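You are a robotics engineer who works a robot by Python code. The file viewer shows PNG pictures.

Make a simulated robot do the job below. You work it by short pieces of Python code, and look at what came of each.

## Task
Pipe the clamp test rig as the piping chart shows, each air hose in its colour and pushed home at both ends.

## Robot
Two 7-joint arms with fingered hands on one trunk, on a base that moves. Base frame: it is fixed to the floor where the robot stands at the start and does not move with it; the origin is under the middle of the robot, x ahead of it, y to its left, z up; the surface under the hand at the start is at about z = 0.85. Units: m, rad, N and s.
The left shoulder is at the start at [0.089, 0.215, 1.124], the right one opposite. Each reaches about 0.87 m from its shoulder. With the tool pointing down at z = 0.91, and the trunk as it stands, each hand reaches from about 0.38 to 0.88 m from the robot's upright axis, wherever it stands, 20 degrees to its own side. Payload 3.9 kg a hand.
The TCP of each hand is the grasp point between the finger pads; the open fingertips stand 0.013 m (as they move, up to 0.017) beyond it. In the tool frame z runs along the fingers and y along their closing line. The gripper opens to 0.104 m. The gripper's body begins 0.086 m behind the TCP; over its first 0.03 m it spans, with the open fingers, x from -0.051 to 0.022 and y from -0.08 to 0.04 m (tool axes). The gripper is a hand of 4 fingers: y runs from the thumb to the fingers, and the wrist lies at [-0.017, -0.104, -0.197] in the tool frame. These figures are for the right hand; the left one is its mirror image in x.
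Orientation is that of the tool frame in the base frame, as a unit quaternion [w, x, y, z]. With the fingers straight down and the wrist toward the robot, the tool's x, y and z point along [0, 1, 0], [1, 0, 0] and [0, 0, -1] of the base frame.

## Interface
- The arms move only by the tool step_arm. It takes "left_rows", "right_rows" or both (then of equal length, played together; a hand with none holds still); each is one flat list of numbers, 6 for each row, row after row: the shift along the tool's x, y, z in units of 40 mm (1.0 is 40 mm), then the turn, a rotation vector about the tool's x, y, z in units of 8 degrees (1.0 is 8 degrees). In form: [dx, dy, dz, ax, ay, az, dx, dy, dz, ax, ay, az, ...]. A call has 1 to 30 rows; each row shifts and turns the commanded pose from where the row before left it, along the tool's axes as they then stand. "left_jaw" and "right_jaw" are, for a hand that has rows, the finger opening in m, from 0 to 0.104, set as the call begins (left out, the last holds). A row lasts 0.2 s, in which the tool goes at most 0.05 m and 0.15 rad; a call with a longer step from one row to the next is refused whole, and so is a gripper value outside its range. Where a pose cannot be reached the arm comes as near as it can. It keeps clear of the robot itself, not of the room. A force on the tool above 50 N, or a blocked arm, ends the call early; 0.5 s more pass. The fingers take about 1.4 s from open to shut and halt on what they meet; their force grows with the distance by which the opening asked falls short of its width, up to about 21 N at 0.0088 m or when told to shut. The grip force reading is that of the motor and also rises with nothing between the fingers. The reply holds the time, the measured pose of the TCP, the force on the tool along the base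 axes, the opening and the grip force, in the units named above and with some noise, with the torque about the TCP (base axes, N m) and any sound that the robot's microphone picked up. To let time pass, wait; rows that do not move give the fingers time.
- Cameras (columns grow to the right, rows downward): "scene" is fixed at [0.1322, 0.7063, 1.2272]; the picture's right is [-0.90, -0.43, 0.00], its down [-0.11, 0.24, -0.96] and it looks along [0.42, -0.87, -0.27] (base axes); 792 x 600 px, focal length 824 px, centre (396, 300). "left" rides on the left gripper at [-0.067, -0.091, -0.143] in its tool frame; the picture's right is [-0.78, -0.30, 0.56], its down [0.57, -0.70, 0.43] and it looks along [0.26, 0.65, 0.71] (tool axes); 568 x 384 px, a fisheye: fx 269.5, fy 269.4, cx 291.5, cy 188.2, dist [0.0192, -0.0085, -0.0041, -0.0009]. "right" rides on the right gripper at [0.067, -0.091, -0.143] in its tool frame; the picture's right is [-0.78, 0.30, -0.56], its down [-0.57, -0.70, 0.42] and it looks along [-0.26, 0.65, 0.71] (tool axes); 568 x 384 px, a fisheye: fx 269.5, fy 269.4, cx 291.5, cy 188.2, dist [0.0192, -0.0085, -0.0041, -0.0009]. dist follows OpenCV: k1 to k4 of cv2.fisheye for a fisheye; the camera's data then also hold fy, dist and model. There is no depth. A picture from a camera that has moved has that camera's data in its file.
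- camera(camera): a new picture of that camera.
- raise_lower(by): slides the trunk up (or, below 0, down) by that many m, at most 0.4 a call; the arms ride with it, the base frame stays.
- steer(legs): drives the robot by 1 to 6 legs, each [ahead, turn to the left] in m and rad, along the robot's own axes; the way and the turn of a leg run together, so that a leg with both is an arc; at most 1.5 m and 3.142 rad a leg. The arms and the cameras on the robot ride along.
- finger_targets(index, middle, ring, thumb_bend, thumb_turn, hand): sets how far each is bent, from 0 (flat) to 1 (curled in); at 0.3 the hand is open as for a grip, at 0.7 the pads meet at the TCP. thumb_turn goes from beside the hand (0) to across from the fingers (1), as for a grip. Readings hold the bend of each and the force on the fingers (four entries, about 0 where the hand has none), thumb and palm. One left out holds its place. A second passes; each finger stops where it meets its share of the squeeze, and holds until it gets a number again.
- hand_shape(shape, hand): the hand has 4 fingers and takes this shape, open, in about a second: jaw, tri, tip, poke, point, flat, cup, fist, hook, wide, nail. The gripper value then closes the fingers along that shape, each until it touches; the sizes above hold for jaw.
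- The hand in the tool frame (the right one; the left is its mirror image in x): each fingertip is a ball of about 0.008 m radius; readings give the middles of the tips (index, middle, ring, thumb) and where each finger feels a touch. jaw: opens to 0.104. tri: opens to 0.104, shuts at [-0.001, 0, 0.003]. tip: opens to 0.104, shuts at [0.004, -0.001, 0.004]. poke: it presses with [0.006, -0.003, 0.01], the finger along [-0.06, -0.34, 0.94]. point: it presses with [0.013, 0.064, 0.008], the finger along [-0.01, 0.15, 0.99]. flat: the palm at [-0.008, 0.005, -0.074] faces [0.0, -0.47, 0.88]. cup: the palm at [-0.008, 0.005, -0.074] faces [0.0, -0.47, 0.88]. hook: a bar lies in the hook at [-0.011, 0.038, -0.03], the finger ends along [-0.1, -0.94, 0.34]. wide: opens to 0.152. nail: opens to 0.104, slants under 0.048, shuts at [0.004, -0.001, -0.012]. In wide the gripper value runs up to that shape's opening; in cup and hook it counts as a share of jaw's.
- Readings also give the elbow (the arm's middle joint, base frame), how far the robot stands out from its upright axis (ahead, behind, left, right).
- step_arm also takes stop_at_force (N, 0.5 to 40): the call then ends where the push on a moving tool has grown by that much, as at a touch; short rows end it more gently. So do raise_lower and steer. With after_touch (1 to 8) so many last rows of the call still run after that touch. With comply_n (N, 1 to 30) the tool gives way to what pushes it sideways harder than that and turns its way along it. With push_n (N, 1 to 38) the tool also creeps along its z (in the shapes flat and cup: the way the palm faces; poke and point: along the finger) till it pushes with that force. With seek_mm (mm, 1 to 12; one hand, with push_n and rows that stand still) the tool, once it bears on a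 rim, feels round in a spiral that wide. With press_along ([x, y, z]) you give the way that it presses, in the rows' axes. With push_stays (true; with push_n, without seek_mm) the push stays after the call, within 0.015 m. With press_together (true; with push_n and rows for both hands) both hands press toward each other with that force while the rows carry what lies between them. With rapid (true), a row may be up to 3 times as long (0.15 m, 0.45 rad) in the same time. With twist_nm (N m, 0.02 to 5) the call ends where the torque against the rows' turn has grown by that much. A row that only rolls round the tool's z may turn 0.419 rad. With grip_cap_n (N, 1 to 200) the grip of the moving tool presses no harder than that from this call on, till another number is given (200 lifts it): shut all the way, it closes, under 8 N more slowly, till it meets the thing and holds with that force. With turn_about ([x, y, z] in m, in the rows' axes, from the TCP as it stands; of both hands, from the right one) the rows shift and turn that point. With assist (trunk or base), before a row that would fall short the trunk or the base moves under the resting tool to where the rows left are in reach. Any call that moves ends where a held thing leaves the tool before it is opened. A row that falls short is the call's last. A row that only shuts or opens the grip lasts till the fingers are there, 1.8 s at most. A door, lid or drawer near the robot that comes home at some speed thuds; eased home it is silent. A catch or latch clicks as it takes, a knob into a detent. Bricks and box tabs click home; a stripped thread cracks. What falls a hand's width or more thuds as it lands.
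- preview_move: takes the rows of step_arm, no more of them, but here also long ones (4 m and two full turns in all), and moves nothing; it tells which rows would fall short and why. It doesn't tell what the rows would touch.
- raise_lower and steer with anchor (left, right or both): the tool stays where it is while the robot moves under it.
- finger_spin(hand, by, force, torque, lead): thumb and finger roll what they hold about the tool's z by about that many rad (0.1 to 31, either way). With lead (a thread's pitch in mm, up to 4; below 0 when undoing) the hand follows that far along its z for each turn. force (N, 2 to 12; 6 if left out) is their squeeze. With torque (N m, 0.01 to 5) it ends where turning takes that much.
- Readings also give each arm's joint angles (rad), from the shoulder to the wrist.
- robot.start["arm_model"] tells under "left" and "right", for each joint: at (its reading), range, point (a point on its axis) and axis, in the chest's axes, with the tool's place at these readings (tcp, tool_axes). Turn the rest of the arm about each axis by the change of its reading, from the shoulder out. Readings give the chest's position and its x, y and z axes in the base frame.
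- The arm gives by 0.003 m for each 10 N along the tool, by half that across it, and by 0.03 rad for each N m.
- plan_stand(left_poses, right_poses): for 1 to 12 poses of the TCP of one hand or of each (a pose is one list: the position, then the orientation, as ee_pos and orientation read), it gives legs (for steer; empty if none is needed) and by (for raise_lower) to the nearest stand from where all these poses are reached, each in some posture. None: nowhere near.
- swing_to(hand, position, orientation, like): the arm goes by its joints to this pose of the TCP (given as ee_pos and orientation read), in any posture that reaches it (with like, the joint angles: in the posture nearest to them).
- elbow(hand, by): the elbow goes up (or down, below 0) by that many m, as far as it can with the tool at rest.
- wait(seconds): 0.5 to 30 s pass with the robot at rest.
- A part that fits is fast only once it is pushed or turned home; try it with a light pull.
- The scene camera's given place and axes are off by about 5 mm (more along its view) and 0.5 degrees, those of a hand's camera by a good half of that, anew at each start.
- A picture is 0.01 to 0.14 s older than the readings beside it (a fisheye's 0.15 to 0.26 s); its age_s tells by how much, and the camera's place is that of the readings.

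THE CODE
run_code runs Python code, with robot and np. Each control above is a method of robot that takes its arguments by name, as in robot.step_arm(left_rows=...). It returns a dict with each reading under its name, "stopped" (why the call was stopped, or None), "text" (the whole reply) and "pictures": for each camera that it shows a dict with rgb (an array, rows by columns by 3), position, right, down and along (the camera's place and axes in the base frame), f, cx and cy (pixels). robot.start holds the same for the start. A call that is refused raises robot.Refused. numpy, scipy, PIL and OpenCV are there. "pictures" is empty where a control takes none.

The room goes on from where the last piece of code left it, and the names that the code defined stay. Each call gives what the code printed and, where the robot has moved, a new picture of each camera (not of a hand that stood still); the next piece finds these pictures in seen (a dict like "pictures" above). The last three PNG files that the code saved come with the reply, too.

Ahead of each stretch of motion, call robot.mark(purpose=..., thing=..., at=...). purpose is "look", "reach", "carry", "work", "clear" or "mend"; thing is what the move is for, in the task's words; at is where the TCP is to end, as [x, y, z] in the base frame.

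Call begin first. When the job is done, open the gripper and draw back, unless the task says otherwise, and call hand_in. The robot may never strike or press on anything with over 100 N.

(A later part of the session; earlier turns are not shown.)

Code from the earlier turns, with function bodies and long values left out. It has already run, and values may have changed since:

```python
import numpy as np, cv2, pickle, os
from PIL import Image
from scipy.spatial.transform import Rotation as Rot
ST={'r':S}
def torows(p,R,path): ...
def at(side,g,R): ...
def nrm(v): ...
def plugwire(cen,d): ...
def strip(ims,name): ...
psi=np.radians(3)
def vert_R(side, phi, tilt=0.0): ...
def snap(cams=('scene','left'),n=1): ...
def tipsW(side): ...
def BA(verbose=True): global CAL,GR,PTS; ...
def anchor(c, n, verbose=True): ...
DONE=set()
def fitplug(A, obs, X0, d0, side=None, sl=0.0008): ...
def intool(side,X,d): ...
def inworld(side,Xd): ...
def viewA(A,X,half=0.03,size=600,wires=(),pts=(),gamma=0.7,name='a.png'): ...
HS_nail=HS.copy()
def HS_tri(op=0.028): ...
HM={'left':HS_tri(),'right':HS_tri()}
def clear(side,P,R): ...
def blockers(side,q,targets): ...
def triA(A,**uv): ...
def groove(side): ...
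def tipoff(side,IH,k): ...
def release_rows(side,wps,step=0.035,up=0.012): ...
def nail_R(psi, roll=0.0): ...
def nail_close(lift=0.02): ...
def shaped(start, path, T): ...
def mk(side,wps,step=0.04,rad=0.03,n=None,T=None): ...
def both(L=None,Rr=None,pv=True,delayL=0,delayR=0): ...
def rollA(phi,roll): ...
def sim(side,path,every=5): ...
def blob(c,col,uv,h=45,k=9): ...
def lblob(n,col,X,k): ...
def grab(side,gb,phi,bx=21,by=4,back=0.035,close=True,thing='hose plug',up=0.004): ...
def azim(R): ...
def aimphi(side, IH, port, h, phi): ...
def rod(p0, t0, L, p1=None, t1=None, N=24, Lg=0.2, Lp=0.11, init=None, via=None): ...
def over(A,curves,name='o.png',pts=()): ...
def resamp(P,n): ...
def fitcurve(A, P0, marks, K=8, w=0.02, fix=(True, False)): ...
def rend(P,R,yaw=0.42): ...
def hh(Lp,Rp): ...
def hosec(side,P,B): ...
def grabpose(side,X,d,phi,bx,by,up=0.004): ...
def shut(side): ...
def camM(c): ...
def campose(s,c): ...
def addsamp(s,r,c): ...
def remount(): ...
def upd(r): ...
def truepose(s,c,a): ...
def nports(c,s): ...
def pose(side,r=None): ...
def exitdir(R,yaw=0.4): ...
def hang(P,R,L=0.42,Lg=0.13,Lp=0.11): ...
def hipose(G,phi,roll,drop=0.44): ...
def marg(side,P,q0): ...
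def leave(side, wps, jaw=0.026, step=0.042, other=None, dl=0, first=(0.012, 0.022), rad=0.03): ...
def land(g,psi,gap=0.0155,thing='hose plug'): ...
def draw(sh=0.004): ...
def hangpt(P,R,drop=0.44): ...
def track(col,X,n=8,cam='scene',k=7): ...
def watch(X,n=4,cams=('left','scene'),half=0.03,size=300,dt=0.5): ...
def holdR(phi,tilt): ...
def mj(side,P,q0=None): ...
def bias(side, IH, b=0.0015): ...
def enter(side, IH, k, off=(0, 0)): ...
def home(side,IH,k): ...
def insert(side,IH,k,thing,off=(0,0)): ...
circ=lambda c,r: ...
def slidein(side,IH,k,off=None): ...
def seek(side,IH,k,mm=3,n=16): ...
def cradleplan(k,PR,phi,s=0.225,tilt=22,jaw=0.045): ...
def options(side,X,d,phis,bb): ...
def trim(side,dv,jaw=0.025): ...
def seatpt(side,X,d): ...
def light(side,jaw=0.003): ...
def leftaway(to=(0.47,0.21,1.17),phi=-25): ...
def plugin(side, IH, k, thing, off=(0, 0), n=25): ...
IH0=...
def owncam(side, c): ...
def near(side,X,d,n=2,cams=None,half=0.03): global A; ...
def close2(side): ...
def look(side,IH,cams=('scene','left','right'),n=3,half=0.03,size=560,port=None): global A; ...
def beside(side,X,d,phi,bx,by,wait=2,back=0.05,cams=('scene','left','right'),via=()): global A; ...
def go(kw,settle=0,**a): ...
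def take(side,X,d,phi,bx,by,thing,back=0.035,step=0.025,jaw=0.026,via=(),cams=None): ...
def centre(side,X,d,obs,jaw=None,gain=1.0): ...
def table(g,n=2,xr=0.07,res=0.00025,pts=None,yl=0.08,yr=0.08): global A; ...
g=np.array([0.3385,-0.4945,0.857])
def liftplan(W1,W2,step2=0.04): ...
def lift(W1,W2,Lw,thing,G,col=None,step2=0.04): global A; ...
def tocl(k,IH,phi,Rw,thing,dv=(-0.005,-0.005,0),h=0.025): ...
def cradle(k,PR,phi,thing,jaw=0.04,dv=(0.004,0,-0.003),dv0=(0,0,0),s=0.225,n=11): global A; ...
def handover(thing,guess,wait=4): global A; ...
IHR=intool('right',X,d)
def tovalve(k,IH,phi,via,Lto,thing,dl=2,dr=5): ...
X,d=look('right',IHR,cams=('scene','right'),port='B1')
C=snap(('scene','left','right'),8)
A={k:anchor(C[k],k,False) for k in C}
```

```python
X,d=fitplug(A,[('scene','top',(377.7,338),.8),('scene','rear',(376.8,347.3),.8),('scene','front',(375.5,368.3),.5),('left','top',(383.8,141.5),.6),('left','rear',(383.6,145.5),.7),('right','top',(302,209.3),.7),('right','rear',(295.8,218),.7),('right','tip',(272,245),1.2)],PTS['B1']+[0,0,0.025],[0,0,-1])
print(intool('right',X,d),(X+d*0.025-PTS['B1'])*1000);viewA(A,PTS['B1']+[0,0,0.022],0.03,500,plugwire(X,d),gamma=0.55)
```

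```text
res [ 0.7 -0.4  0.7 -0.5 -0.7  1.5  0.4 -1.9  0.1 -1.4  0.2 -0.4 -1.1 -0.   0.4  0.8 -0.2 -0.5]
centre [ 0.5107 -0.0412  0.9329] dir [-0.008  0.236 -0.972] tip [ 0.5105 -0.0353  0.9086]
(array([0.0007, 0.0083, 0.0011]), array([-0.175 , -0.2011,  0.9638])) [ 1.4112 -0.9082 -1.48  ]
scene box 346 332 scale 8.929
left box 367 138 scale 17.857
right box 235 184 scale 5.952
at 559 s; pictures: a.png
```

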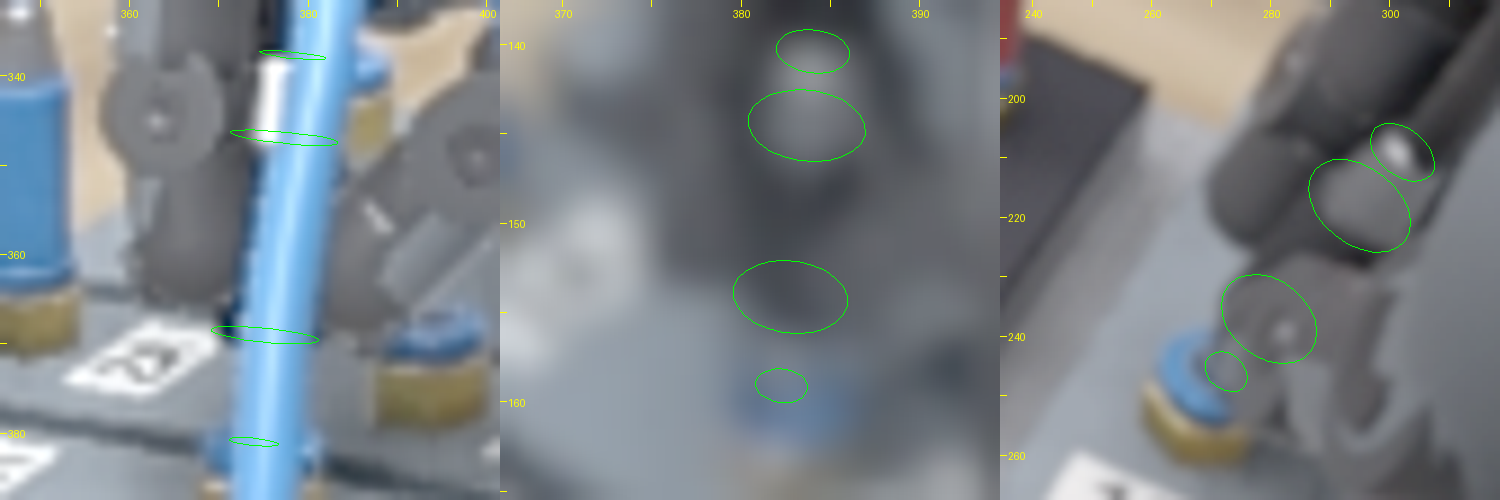

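```python
IHR=intool('right',X,d)
def upright(side,IH,k,depth=0.009,force=12):
    p,R=pose(side);X,d=inworld(side,IH);c=X+d*0.025;ax=np.cross(d,[0,0,-1.]);ax*=np.arcsin(np.linalg.norm(ax))/max(1e-6,np.linalg.norm(ax));e=np.r_[(PTS[k]-c)[:2],0]*0.6
    F=ST['r'][side+'_force'];path=[]
    for f,z in ((0.2,0),(0.4,0),(0.6,0.0005),(0.8,0.0015),(1,0.003),(1,0.003+(depth-0.003)/2),(1,depth)):
        Q=Rot.from_rotvec(ax*f).as_matrix();path.append((c+Q@(p-c)+e*f-[0,0,z],Q@R))
    r=upd(robot.step_arm(**{side+'_rows':torows(p,R,path)},stop_at_force=force));e=tipoff(side,IH,k);print(r['stopped'],np.round(e*1000,1),r[side+'_force'],r[side+'_finger forces'],r.get('heard'));return e
robot.mark(purpose='mend',thing='first black hose into 1B',at=[0.504,-0.036,0.925])
e=upright('right',IHR,'B1')
X,d=look('right',IHR,port='B1')
```

```text
None [ 0.9  0.3 -6.5] [-6.2, -1.7, 11.3] [16.2, 13.4, 0.0, 0.2, 23.8, 0.0] None
scene {'tip': (373.8, 385.8), 'front': (373.8, 374.4), 'rear': (373.7, 353.2), 'top': (373.7, 344.3)} port [374.7 380.2]
left {'tip': (381.8, 161.7), 'front': (381.3, 157.6), 'rear': (380.2, 149.5), 'top': (379.7, 146.0)} port [382.  159.8]
right {'tip': (272.5, 244.7), 'front': (279.7, 235.7), 'rear': (295.0, 216.7), 'top': (302.2, 207.7)} port [275.9 241.3]
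scene box 346 343 scale 10.37
left box 367 142 scale 20.0
right box 241 191 scale 6.829
tip off [ 0.9  0.3 -6.5] [[0.0087, 0.0155, 0.005], [-0.0105, 0.0003, 0.0007], [-0.0301, -0.0039, -0.0656], [-0.0002, -0.0039, 0.0009]]
at 561 s; pictures: scene, right, a.png
```

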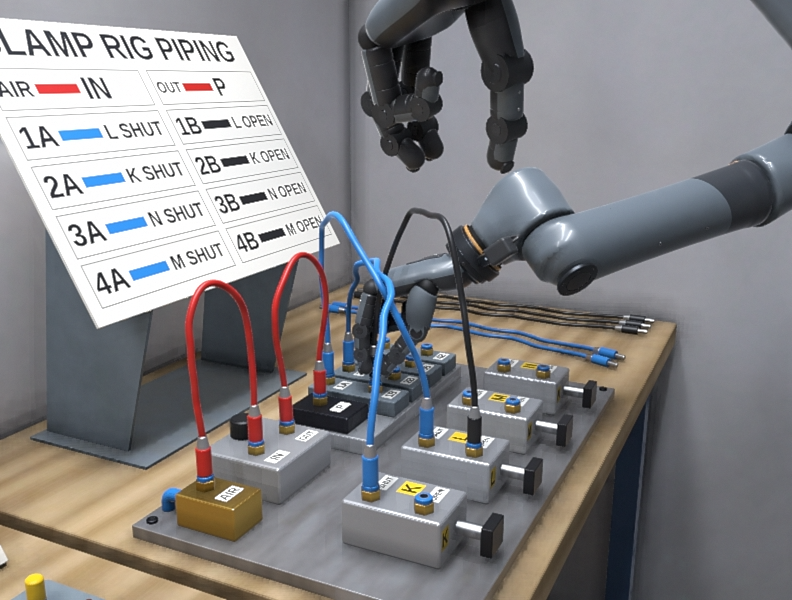

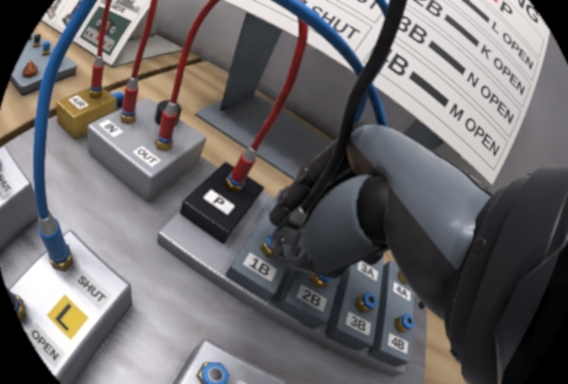

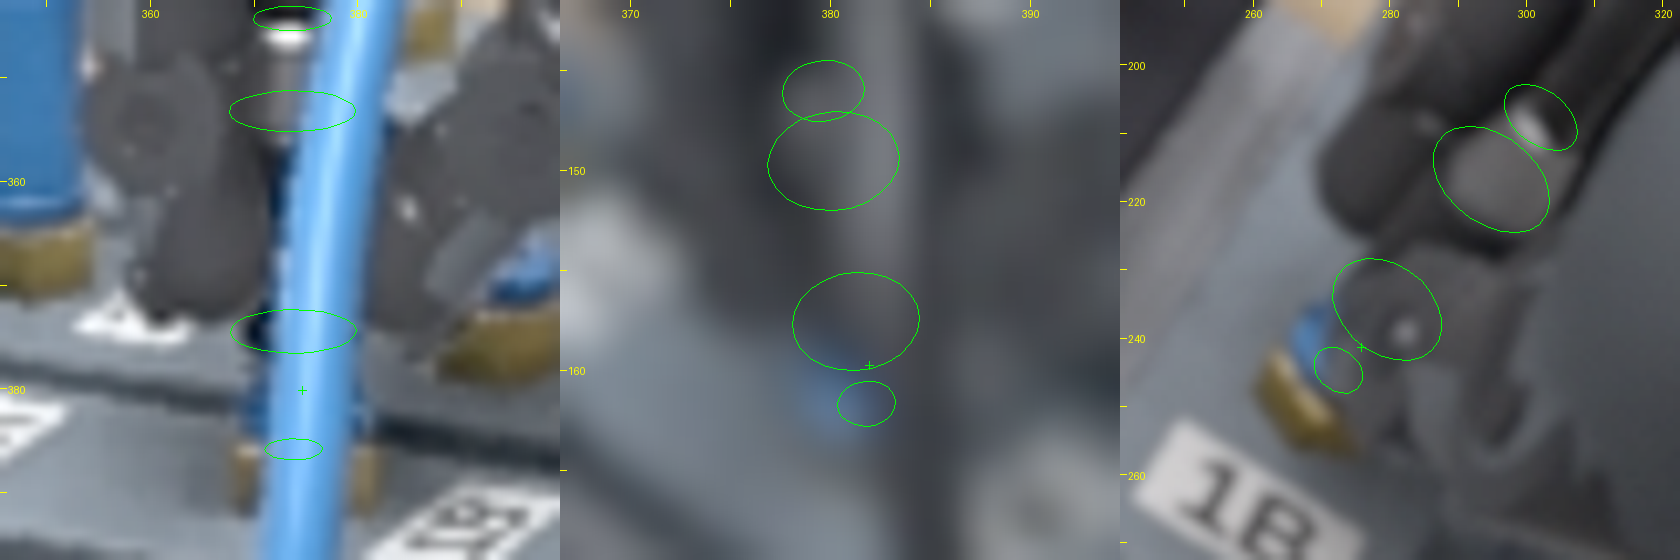

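```python
import inspect
X,d=look('right',IHR,port='B1');print(ST['r']['right_force'],ST['r']['right_finger forces'],np.round(d,3))
```

```text
scene {'tip': (373.8, 385.8), 'front': (373.8, 374.4), 'rear': (373.7, 353.2), 'top': (373.7, 344.3)} port [374.7 380.2]
left {'tip': (381.6, 161.8), 'front': (381.1, 157.7), 'rear': (379.9, 149.7), 'top': (379.4, 146.2)} port [381.8 159.9]
right {'tip': (272.5, 244.7), 'front': (279.7, 235.7), 'rear': (295.0, 216.7), 'top': (302.2, 207.7)} port [275.9 241.3]
scene box 346 343 scale 10.37
left box 366 142 scale 20.0
right box 241 191 scale 6.829
tip off [ 0.9  0.3 -6.5] [[0.0087, 0.0155, 0.005], [-0.0105, 0.0003, 0.0007], [-0.0301, -0.0039, -0.0656], [-0.0002, -0.0039, 0.0009]]
[-6.2, -1.7, 11.3] [16.2, 13.4, 0.0, 0.2, 23.8, 0.0] [-0.002  0.001 -1.   ]
at 561 s; pictures: a.png
```

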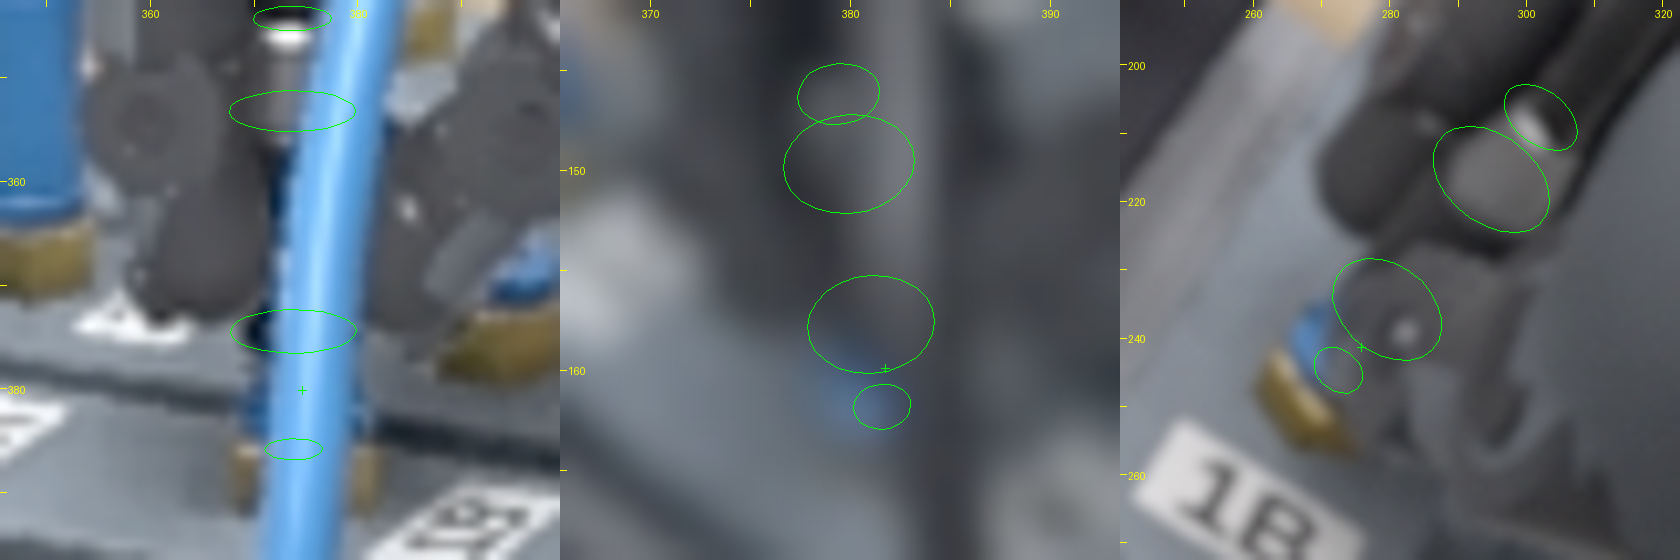

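```python
p,R=pose('right')
robot.mark(purpose='work',thing='black hose plug into 1B',at=[float(v) for v in p-[0.0013,0.0003,0.012]])
path=[(p+np.array([-0.0013,-0.0004,0])*min(1,f*2)-[0,0,0.0135*f],R) for f in (0.15,0.3,0.5,0.7,0.85,1)]
r=upd(robot.step_arm(right_rows=torows(p,R,path),stop_at_force=20))
print(r['stopped'],r.get('heard'),np.round(tipoff('right',IHR,'B1')*1000,1),r['right_force'],r['right_finger forces'],r['right_fingertips'])
X,d=look('right',IHR,port='B1')
```

```text
None snap [  0.3   0.7 -13.4] [-6.0, -1.6, 21.4] [15.6, 12.2, 0.0, 0.0, 23.8, 0.0] [[0.0087, 0.0155, 0.005], [-0.0105, -0.0012, 0.0006], [-0.0301, -0.0039, -0.0656], [-0.0003, -0.0027, 0.0011]]
scene {'tip': (374.2, 392.0), 'front': (374.3, 380.7), 'rear': (374.4, 359.5), 'top': (374.5, 350.6)} port [374.7 380.2]
left {'tip': (382.2, 163.9), 'front': (381.7, 159.9), 'rear': (380.7, 152.0), 'top': (380.3, 148.6)} port [382.  159.6]
right {'tip': (272.4, 245.3), 'front': (279.6, 236.3), 'rear': (294.8, 217.3), 'top': (302.0, 208.2)} port [280.5 236.7]
scene box 347 350 scale 10.37
left box 367 144 scale 20.0
right box 240 192 scale 6.829
tip off [  0.3   0.7 -13.4] [[0.0087, 0.0155, 0.005], [-0.0105, -0.0012, 0.0006], [-0.0301, -0.0039, -0.0656], [-0.0003, -0.0027, 0.0011]]
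at 562 s; pictures: scene, right, a.png
```

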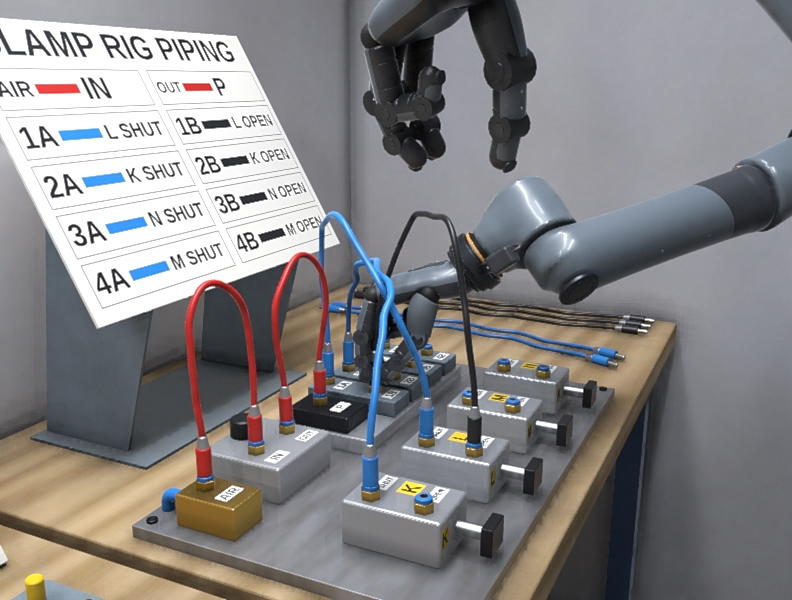

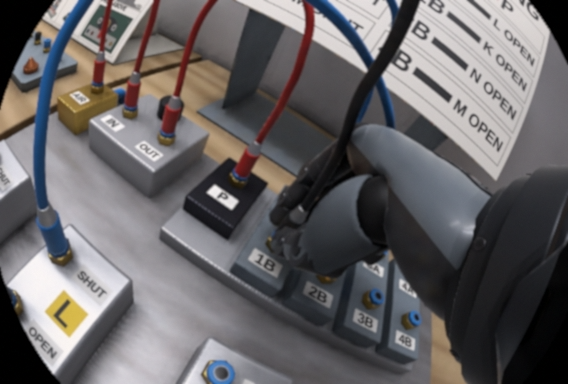

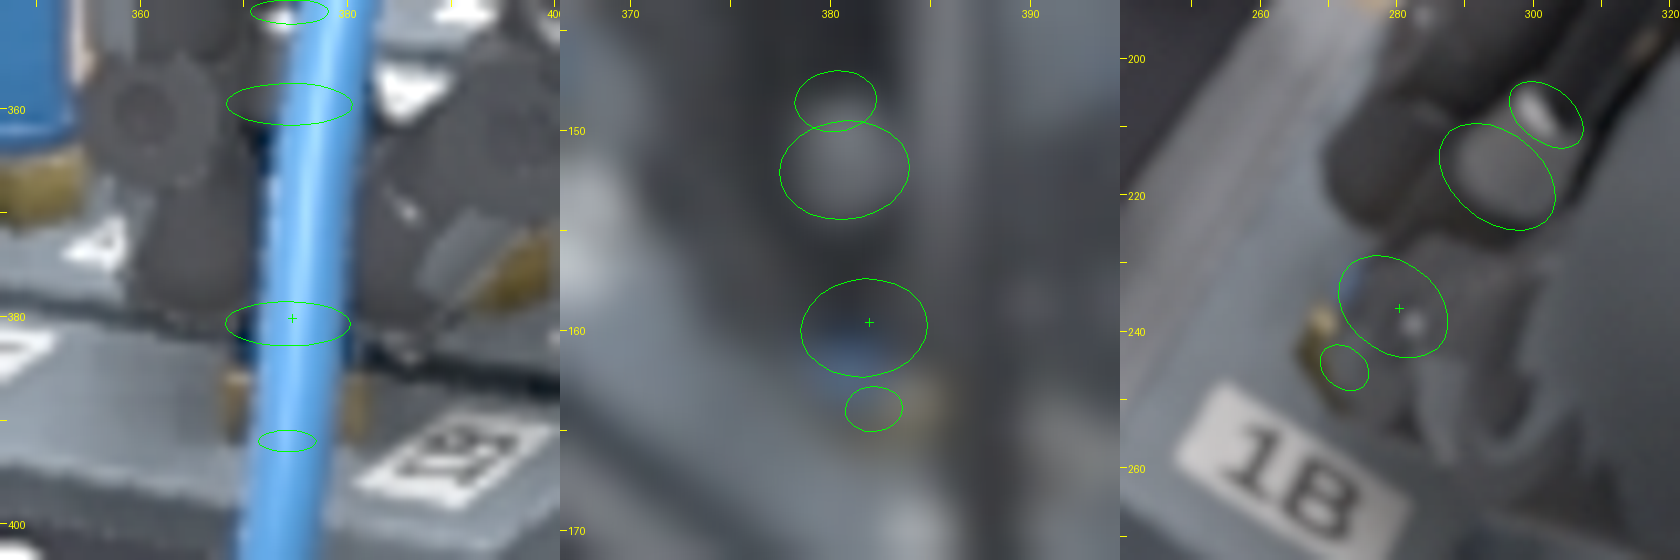

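```python
DONE.add('B1')
c,u,Rn=ST['pick'];print(c,u,np.degrees(np.arctan2(-u[0],u[1])),np.degrees(psi),g)
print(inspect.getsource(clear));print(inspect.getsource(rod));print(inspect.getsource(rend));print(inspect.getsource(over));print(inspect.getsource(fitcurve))
g=np.array([0.325,-0.526,0.857])
SKIP={'B1'};p,R=pose('right')
hov=at('right',g+[0,0.0185,0.05],nail_R(psi))
kw=leave('right',[(p+[-0.005,-0.06,0.055],R),((0.42,-0.3,0.98),vert_R('right',np.radians(-55))),hov])
```

```text
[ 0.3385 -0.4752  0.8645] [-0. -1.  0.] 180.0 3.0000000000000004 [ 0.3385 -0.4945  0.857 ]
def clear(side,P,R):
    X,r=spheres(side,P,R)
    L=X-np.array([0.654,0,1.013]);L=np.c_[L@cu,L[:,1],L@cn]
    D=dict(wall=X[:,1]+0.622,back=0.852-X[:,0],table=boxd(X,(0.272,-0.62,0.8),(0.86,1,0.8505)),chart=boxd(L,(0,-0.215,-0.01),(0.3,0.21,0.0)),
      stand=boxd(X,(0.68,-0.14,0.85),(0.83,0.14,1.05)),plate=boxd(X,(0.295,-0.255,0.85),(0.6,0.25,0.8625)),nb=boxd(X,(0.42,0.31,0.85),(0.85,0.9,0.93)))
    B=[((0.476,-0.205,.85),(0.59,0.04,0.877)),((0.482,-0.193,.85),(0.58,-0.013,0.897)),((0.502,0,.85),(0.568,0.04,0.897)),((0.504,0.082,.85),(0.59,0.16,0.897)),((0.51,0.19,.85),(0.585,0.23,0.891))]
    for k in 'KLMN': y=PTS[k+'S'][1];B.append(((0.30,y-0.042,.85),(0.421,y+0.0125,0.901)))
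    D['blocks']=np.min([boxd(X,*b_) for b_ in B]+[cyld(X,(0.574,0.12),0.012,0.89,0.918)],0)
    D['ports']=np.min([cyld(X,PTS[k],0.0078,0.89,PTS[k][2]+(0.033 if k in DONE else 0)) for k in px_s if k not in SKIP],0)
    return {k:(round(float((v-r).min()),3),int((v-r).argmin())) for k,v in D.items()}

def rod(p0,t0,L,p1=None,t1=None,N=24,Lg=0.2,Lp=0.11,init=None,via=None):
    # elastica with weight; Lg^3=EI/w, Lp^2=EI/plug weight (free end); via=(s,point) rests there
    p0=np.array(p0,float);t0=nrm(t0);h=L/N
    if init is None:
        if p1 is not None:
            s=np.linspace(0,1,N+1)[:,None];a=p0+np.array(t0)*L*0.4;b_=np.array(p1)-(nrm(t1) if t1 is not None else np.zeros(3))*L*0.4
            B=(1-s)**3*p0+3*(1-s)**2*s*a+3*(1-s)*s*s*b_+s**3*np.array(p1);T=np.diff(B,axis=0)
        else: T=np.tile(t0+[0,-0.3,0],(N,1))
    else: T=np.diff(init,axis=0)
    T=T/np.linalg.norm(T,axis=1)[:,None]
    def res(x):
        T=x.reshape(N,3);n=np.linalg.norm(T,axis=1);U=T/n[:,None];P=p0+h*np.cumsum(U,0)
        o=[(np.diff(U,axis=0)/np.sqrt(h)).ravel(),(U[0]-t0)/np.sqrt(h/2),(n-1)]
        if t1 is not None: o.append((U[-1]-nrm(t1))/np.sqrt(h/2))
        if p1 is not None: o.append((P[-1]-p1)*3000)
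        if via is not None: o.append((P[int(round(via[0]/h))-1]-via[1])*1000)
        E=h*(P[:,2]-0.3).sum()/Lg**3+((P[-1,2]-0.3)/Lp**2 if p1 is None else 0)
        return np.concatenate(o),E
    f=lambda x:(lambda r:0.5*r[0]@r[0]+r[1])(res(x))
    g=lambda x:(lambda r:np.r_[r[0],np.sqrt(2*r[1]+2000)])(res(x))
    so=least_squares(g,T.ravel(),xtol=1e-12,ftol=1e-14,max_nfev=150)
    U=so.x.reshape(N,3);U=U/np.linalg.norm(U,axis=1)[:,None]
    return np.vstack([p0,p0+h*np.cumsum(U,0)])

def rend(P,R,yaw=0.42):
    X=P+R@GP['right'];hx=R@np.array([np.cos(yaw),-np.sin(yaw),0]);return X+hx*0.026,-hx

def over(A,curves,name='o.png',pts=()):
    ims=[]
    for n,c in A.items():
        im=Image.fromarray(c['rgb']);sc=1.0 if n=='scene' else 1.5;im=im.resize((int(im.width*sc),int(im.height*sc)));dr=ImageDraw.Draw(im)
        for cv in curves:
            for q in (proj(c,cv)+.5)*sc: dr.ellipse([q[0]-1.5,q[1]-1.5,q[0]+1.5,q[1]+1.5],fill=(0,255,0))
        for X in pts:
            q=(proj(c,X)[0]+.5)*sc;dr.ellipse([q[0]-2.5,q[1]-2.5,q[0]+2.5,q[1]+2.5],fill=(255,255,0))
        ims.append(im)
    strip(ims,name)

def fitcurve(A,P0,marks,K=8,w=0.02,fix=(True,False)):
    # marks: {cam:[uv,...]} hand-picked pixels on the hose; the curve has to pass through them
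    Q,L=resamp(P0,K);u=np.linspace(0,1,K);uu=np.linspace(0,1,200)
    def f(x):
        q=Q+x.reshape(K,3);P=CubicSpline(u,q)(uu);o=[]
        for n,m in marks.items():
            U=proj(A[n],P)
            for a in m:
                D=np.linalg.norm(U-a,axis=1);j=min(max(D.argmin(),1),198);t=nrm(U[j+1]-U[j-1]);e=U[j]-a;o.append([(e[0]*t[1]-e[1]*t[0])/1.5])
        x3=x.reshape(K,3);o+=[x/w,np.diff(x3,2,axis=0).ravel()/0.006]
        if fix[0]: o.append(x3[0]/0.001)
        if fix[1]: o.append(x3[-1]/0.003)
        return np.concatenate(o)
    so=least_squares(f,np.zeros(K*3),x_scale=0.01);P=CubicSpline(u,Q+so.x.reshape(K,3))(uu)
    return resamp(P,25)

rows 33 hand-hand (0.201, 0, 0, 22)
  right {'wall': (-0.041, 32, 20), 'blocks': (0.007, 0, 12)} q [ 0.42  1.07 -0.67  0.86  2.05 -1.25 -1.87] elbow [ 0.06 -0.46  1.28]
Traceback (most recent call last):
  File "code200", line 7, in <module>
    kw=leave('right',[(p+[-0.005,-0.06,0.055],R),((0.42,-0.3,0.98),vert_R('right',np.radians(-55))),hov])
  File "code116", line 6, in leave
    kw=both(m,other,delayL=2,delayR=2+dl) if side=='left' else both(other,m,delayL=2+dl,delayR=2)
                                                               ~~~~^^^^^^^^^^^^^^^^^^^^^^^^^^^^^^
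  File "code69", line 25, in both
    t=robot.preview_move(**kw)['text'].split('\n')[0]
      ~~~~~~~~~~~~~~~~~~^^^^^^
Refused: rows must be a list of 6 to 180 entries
at 562 s; pictures: none, as the robot has not moved
```

```python
psi=np.pi
hov=at('right',g+[0,0.0185,0.05],nail_R(psi))
kw=leave('right',[(p+[-0.005,-0.06,0.055],R),((0.42,-0.3,0.98),vert_R('right',np.radians(-55))),hov])
print(ST['ok'],hov[0],mj('right',hov))
```

```text
rows 22 hand-hand (0.201, 0, 0, 22)
  right {'blocks': (0.007, 0, 12)} q [ 0.07  0.52 -0.18  1.36 -0.06 -1.62  1.99] elbow [-0.   -0.36  1.15]
True [ 0.3205 -0.5066  0.8945] (0.41, 6)
at 562 s; pictures: scene
```

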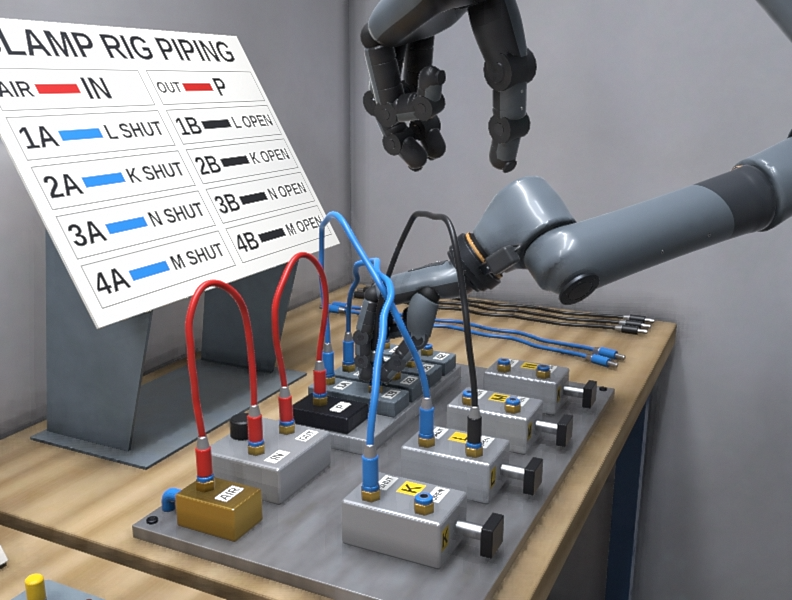

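```python
robot.mark(purpose='reach',thing='black hose for 2B to K OPEN',at=[float(v) for v in hov[0]])
r=go(kw,right_jaw=0.026);print(r['stopped'],r.get('heard'),r['right_force'])
r=upd(robot.hand_shape(shape='nail',hand='right'));HM['right']=HS_nail
SKIP=set()
table(g,pts=[g],yl=0.06,yr=0.09)
```

```text
right t 567.1  [ 0.3213 -0.5075  0.8994] F [0.1, 0.3, -0.4] ff [0.0, 0.0, 0.1, 0.0, 0.0] 
None None [0.1, 0.3, -0.4]
at 568 s; pictures: scene, right, left, a.png
```

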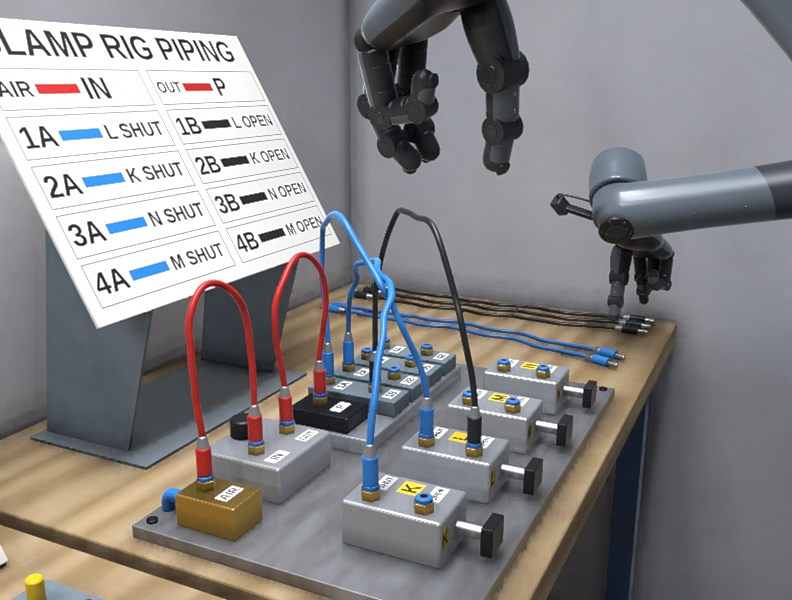

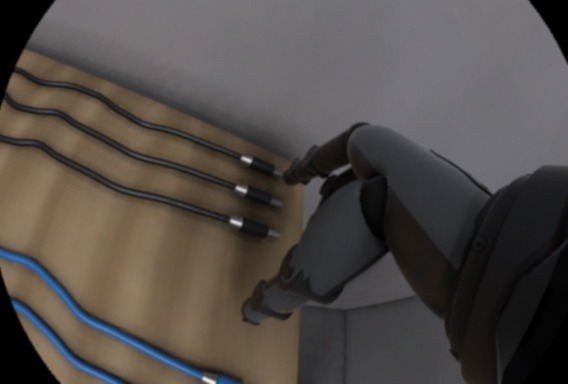

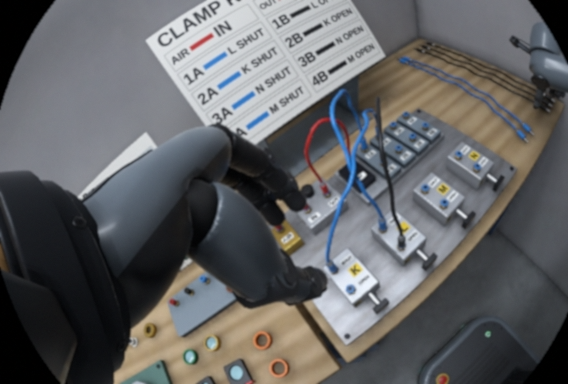

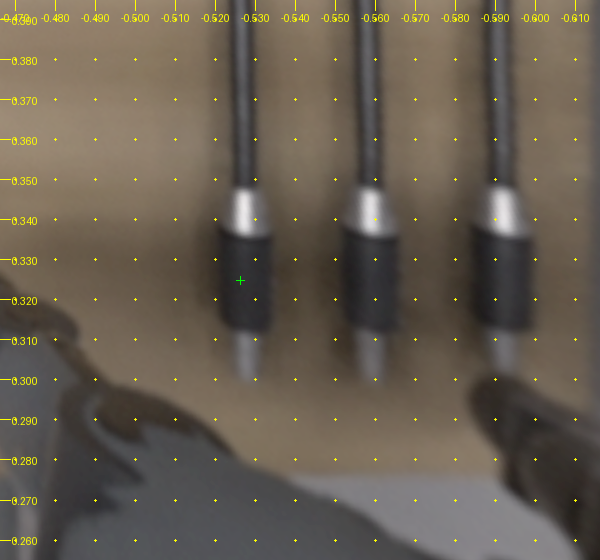

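```python
g=np.array([0.325,-0.5275,0.857])
land(g,np.radians(180),gap=0.0145,thing='second black hose, near plug')
draw(0.007)
table(g,pts=tipsW('right')[[0,3]],xr=0.05,yl=0.08,yr=0.08)
```

```text
land None [[ 0.3202 -0.5382  0.8625]
 [ 0.33   -0.4761  0.8603]] [-1.0, 0.5, 0.8] [0.6, 0.0, 0.0, 0.0, 0.1, 0.0]
draw stopped in row 7 ( 0.0205 [[ 0.325  -0.5211  0.8576]
 [ 0.3277 -0.4826  0.8588]] [-0.7, -1.0, 4.0]
at 573 s; pictures: scene, right, a.png
```

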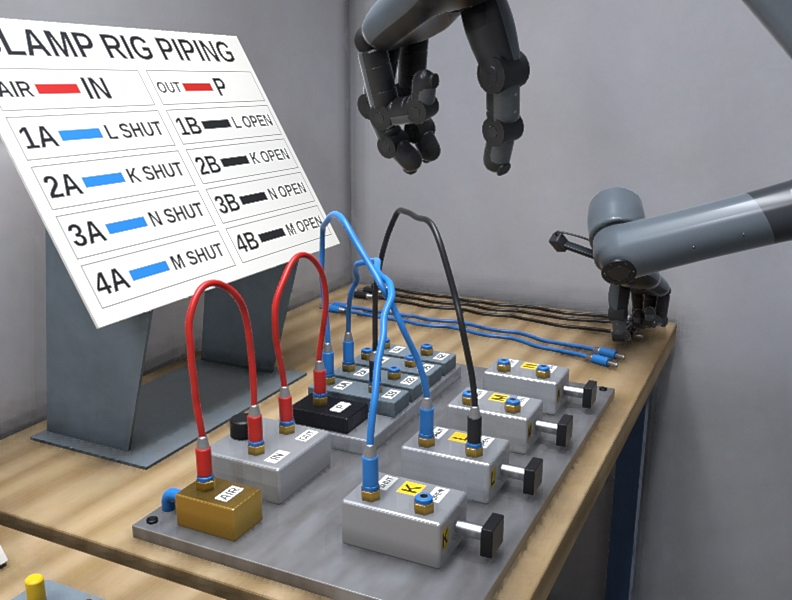

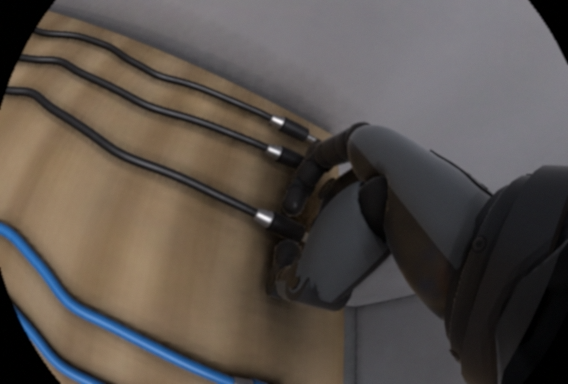

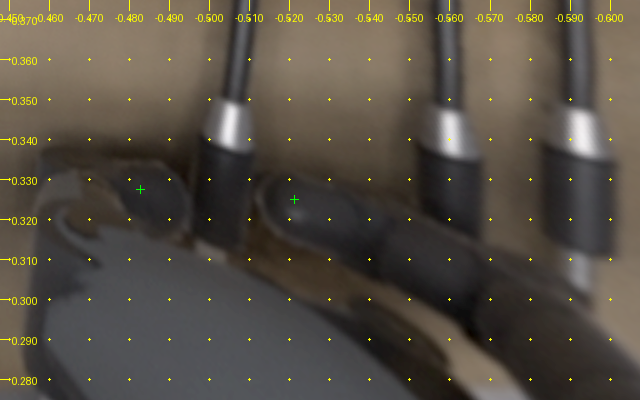

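```python
r=nail_close()
assert r['right_finger forces'][0]>2.5
G=np.array([0.318,0.155,0.99]);PH=hipose(G,52,15)
W1=[((0.40,-0.485,0.98),rollA(-85,0)),((0.51,-0.485,1.12),rollA(-30,0)),((0.60,-0.46,1.28),rollA(20,10))];W2=[((0.56,-0.42,1.42),rollA(45,15)),hipose((0.30,-0.04,0.99),52,15),hipose((0.298,0.09,0.99),52,15),PH]
R1=liftplan(W1,W2)
HM['left']=HS_tri(0.028);SKIP={'KO'}
for phi in (-20,0,10,22):
    Pg,Rg,ring=grabpose('left',G+[0.006,0.007,0],np.array([0,0,-1.]),phi,24,8);pre=(Pg+0.07*nrm(ring*[1,1,0])+[0,0,0.01],Rg)
    Pi=aimphi('left',IH0['left'],PTS['KO'],-0.014,phi)
    print(phi,mj('left',pre),mj('left',(Pg,Rg)),mj('left',Pi),{k:v for k,v in clear('left',*Pi).items() if v[0]<0.02})
```

```text
shut [1.5, 0.0, 0.0, 0.0, 1.4, 0.0] [1.4, -0.6, 1.0] [[ 0.3253 -0.5136  0.8578]
 [ 0.3249 -0.487   0.8582]]
lift None [4.1, 0.1, 0.0, 0.0, 4.2, 0.1] 0.0073 [0.0082, 0.0093, -0.0112] [-0.0005, -0.0141, -0.014]
  n 18 margin 0.40 row 2 joint 6 end q [ 0.86  0.98 -0.17  1.13  1.24 -1.24 -0.36] elbow [ 0.16 -0.43  1.34]
  n 43 margin 0.32 row 34 joint 4 end q [ 1.29  0.54 -0.69  1.95  1.05 -1.37  0.58] elbow [ 0.25 -0.28  1.38]
rows 18 25 elbow y -0.449 wrist y -0.528 wall 0.047
[[0.539, -0.382, 0.858], [0.519, -0.379, 0.895], [0.473, -0.347, 0.96], [0.418, -0.268, 0.991], [0.365, -0.165, 0.991], [0.32, -0.059, 0.99], [0.305, 0.053, 0.99], [0.312, 0.132, 0.99], [0.318, 0.155, 0.99]]
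-20 (0.45, 4) (0.35, 4) (0.54, 4) {'blocks': (0.014, 12), 'ports': (-0.003, 5)}
0 (0.28, 4) (0.29, 4) (0.57, 4) {'blocks': (0.014, 12), 'ports': (0.002, 1)}
10 (0.24, 4) (0.3, 4) (0.53, 2) {'blocks': (0.014, 12), 'ports': (-0.0, 1)}
22 (0.22, 4) (0.33, 4) (0.46, 2) {'blocks': (0.014, 12), 'ports': (0.0, 1)}
at 575 s; pictures: scene, right
```

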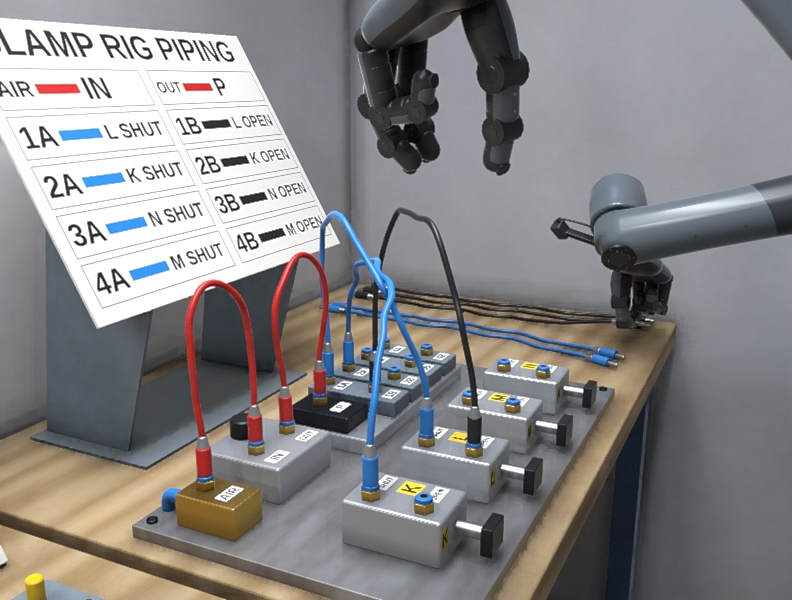

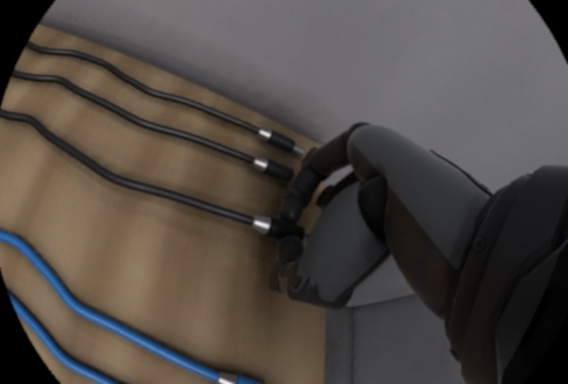

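```python
SKIP=set()
Pg,Rg,ring=grabpose('left',G+[0.006,0.007,0],np.array([0,0,-1.]),15,25,8);pre=(Pg+0.07*nrm(ring*[1,1,0])+[0,0,0.01],Rg)
W1=[((0.40,-0.49,0.98),rollA(-85,0)),((0.51,-0.495,1.12),rollA(-30,0)),((0.60,-0.475,1.28),rollA(20,10))];W2=[((0.57,-0.44,1.42),rollA(45,15)),hipose((0.30,-0.04,0.99),52,15),hipose((0.298,0.09,0.99),52,15),PH]
liftplan(W1,W2,0.038)
lift(W1,W2,[pre],'second black hose',G,step2=0.038)
```

```text
n 18 margin 0.40 row 2 joint 6 end q [ 0.89  0.99 -0.17  1.06  1.26 -1.25 -0.41] elbow [ 0.16 -0.43  1.35]
  n 45 margin 0.32 row 36 joint 4 end q [ 1.29  0.54 -0.69  1.95  1.05 -1.36  0.58] elbow [ 0.25 -0.28  1.38]
rows 18 27 elbow y -0.45 wrist y -0.545 wall 0.03
[[0.539, -0.398, 0.858], [0.523, -0.395, 0.893], [0.484, -0.371, 0.958], [0.435, -0.301, 0.99], [0.385, -0.206, 0.991], [0.338, -0.11, 0.99], [0.308, -0.009, 0.99], [0.306, 0.091, 0.99], [0.315, 0.147, 0.99]]
rows 18 hand-hand (0.516, 3, 1, 20)
  left {} q [-0.55  0.16 -0.15  2.29  0.22 -0.87  0.42] elbow [-0.19  0.26  1.14]
  right {} q [ 0.89  0.99 -0.17  1.06  1.26 -1.25 -0.41] elbow [ 0.16 -0.43  1.35]
left t 578.8  [0.307  0.2312 1.0054] F [-0.9, 0.2, 1.6] ff [0.0, 0.1, 0.0, 0.0, 0.0] 
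right t 578.8  [ 0.6012 -0.4738  1.2802] F [-0.2, 0.2, -0.1] ff [6.4, 0.1, 0.0, 0.1, 6.5] 
rows 27 hand-hand (0.322, 25, 22, 13)
  right {} q [ 1.28  0.52 -0.67  1.94  1.04 -1.38  0.57] elbow [ 0.25 -0.28  1.37]
right t 585.0  [0.4102 0.1212 1.4173] F [0.1, 0.1, -0.7] ff [7.5, 0.0, 0.0, 0.0, 7.5] 
scene box 424 351 scale 5.769
left box 336 165 scale 5.769
at 590 s; pictures: scene, right, left, a.png
```

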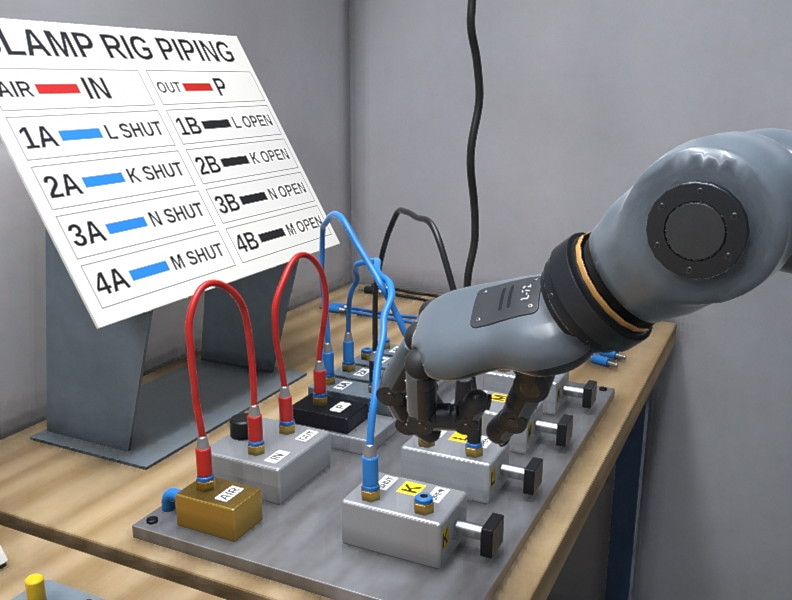

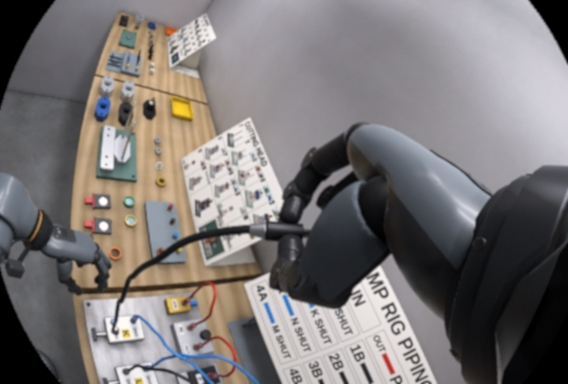

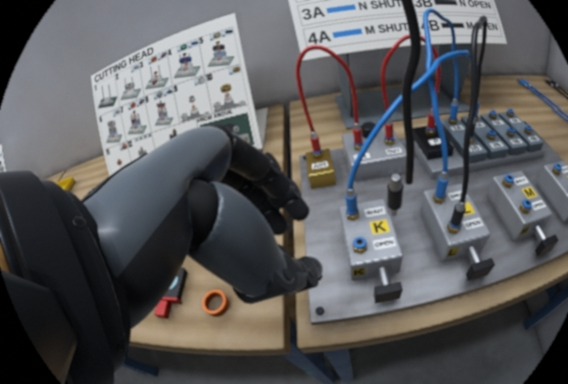

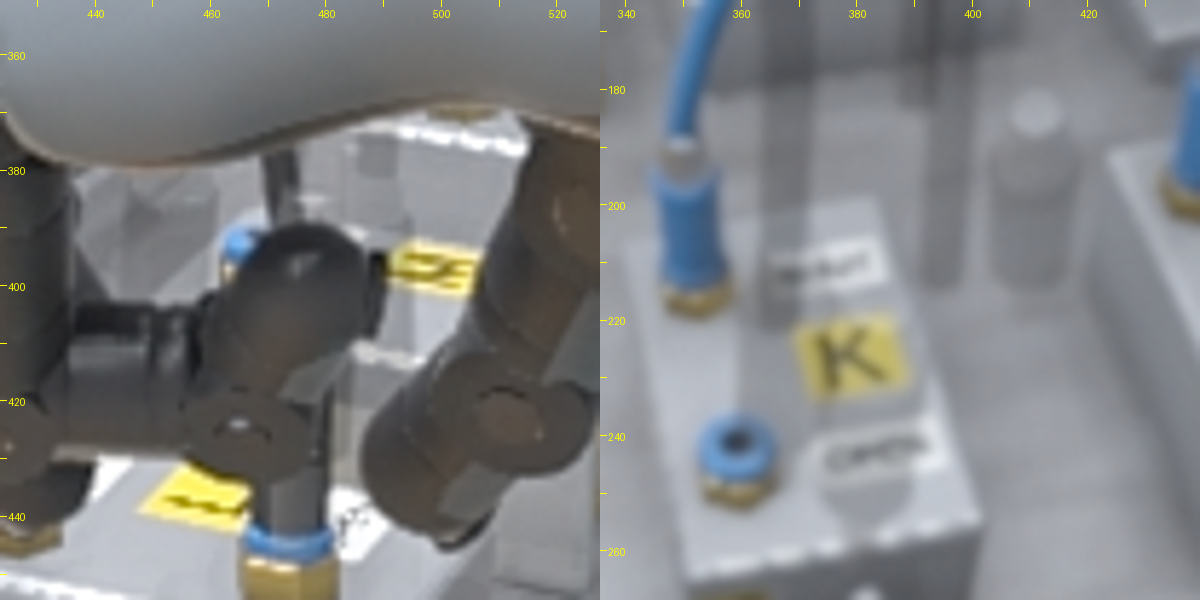

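```python
upd(robot.wait(seconds=20))
def frames(cam,box,n=6,sc=2):
    ims=[Image.fromarray(robot.camera(camera=cam)['pictures'][cam]['rgb']).crop(box).resize(((box[2]-box[0])*sc,(box[3]-box[1])*sc),Image.BICUBIC) for i in range(n)]
    strip(ims,'b.png')
C=snap(('scene','left','right'),4);A={k:anchor(C[k],k,False) for k in C};viewA(A,G+[0.005,0.007,0],0.04,600)
```

```text
scene box 424 351 scale 5.769
left box 336 165 scale 5.769
right box 83 304 scale 15.789
at 614 s; pictures: scene, a.png
```

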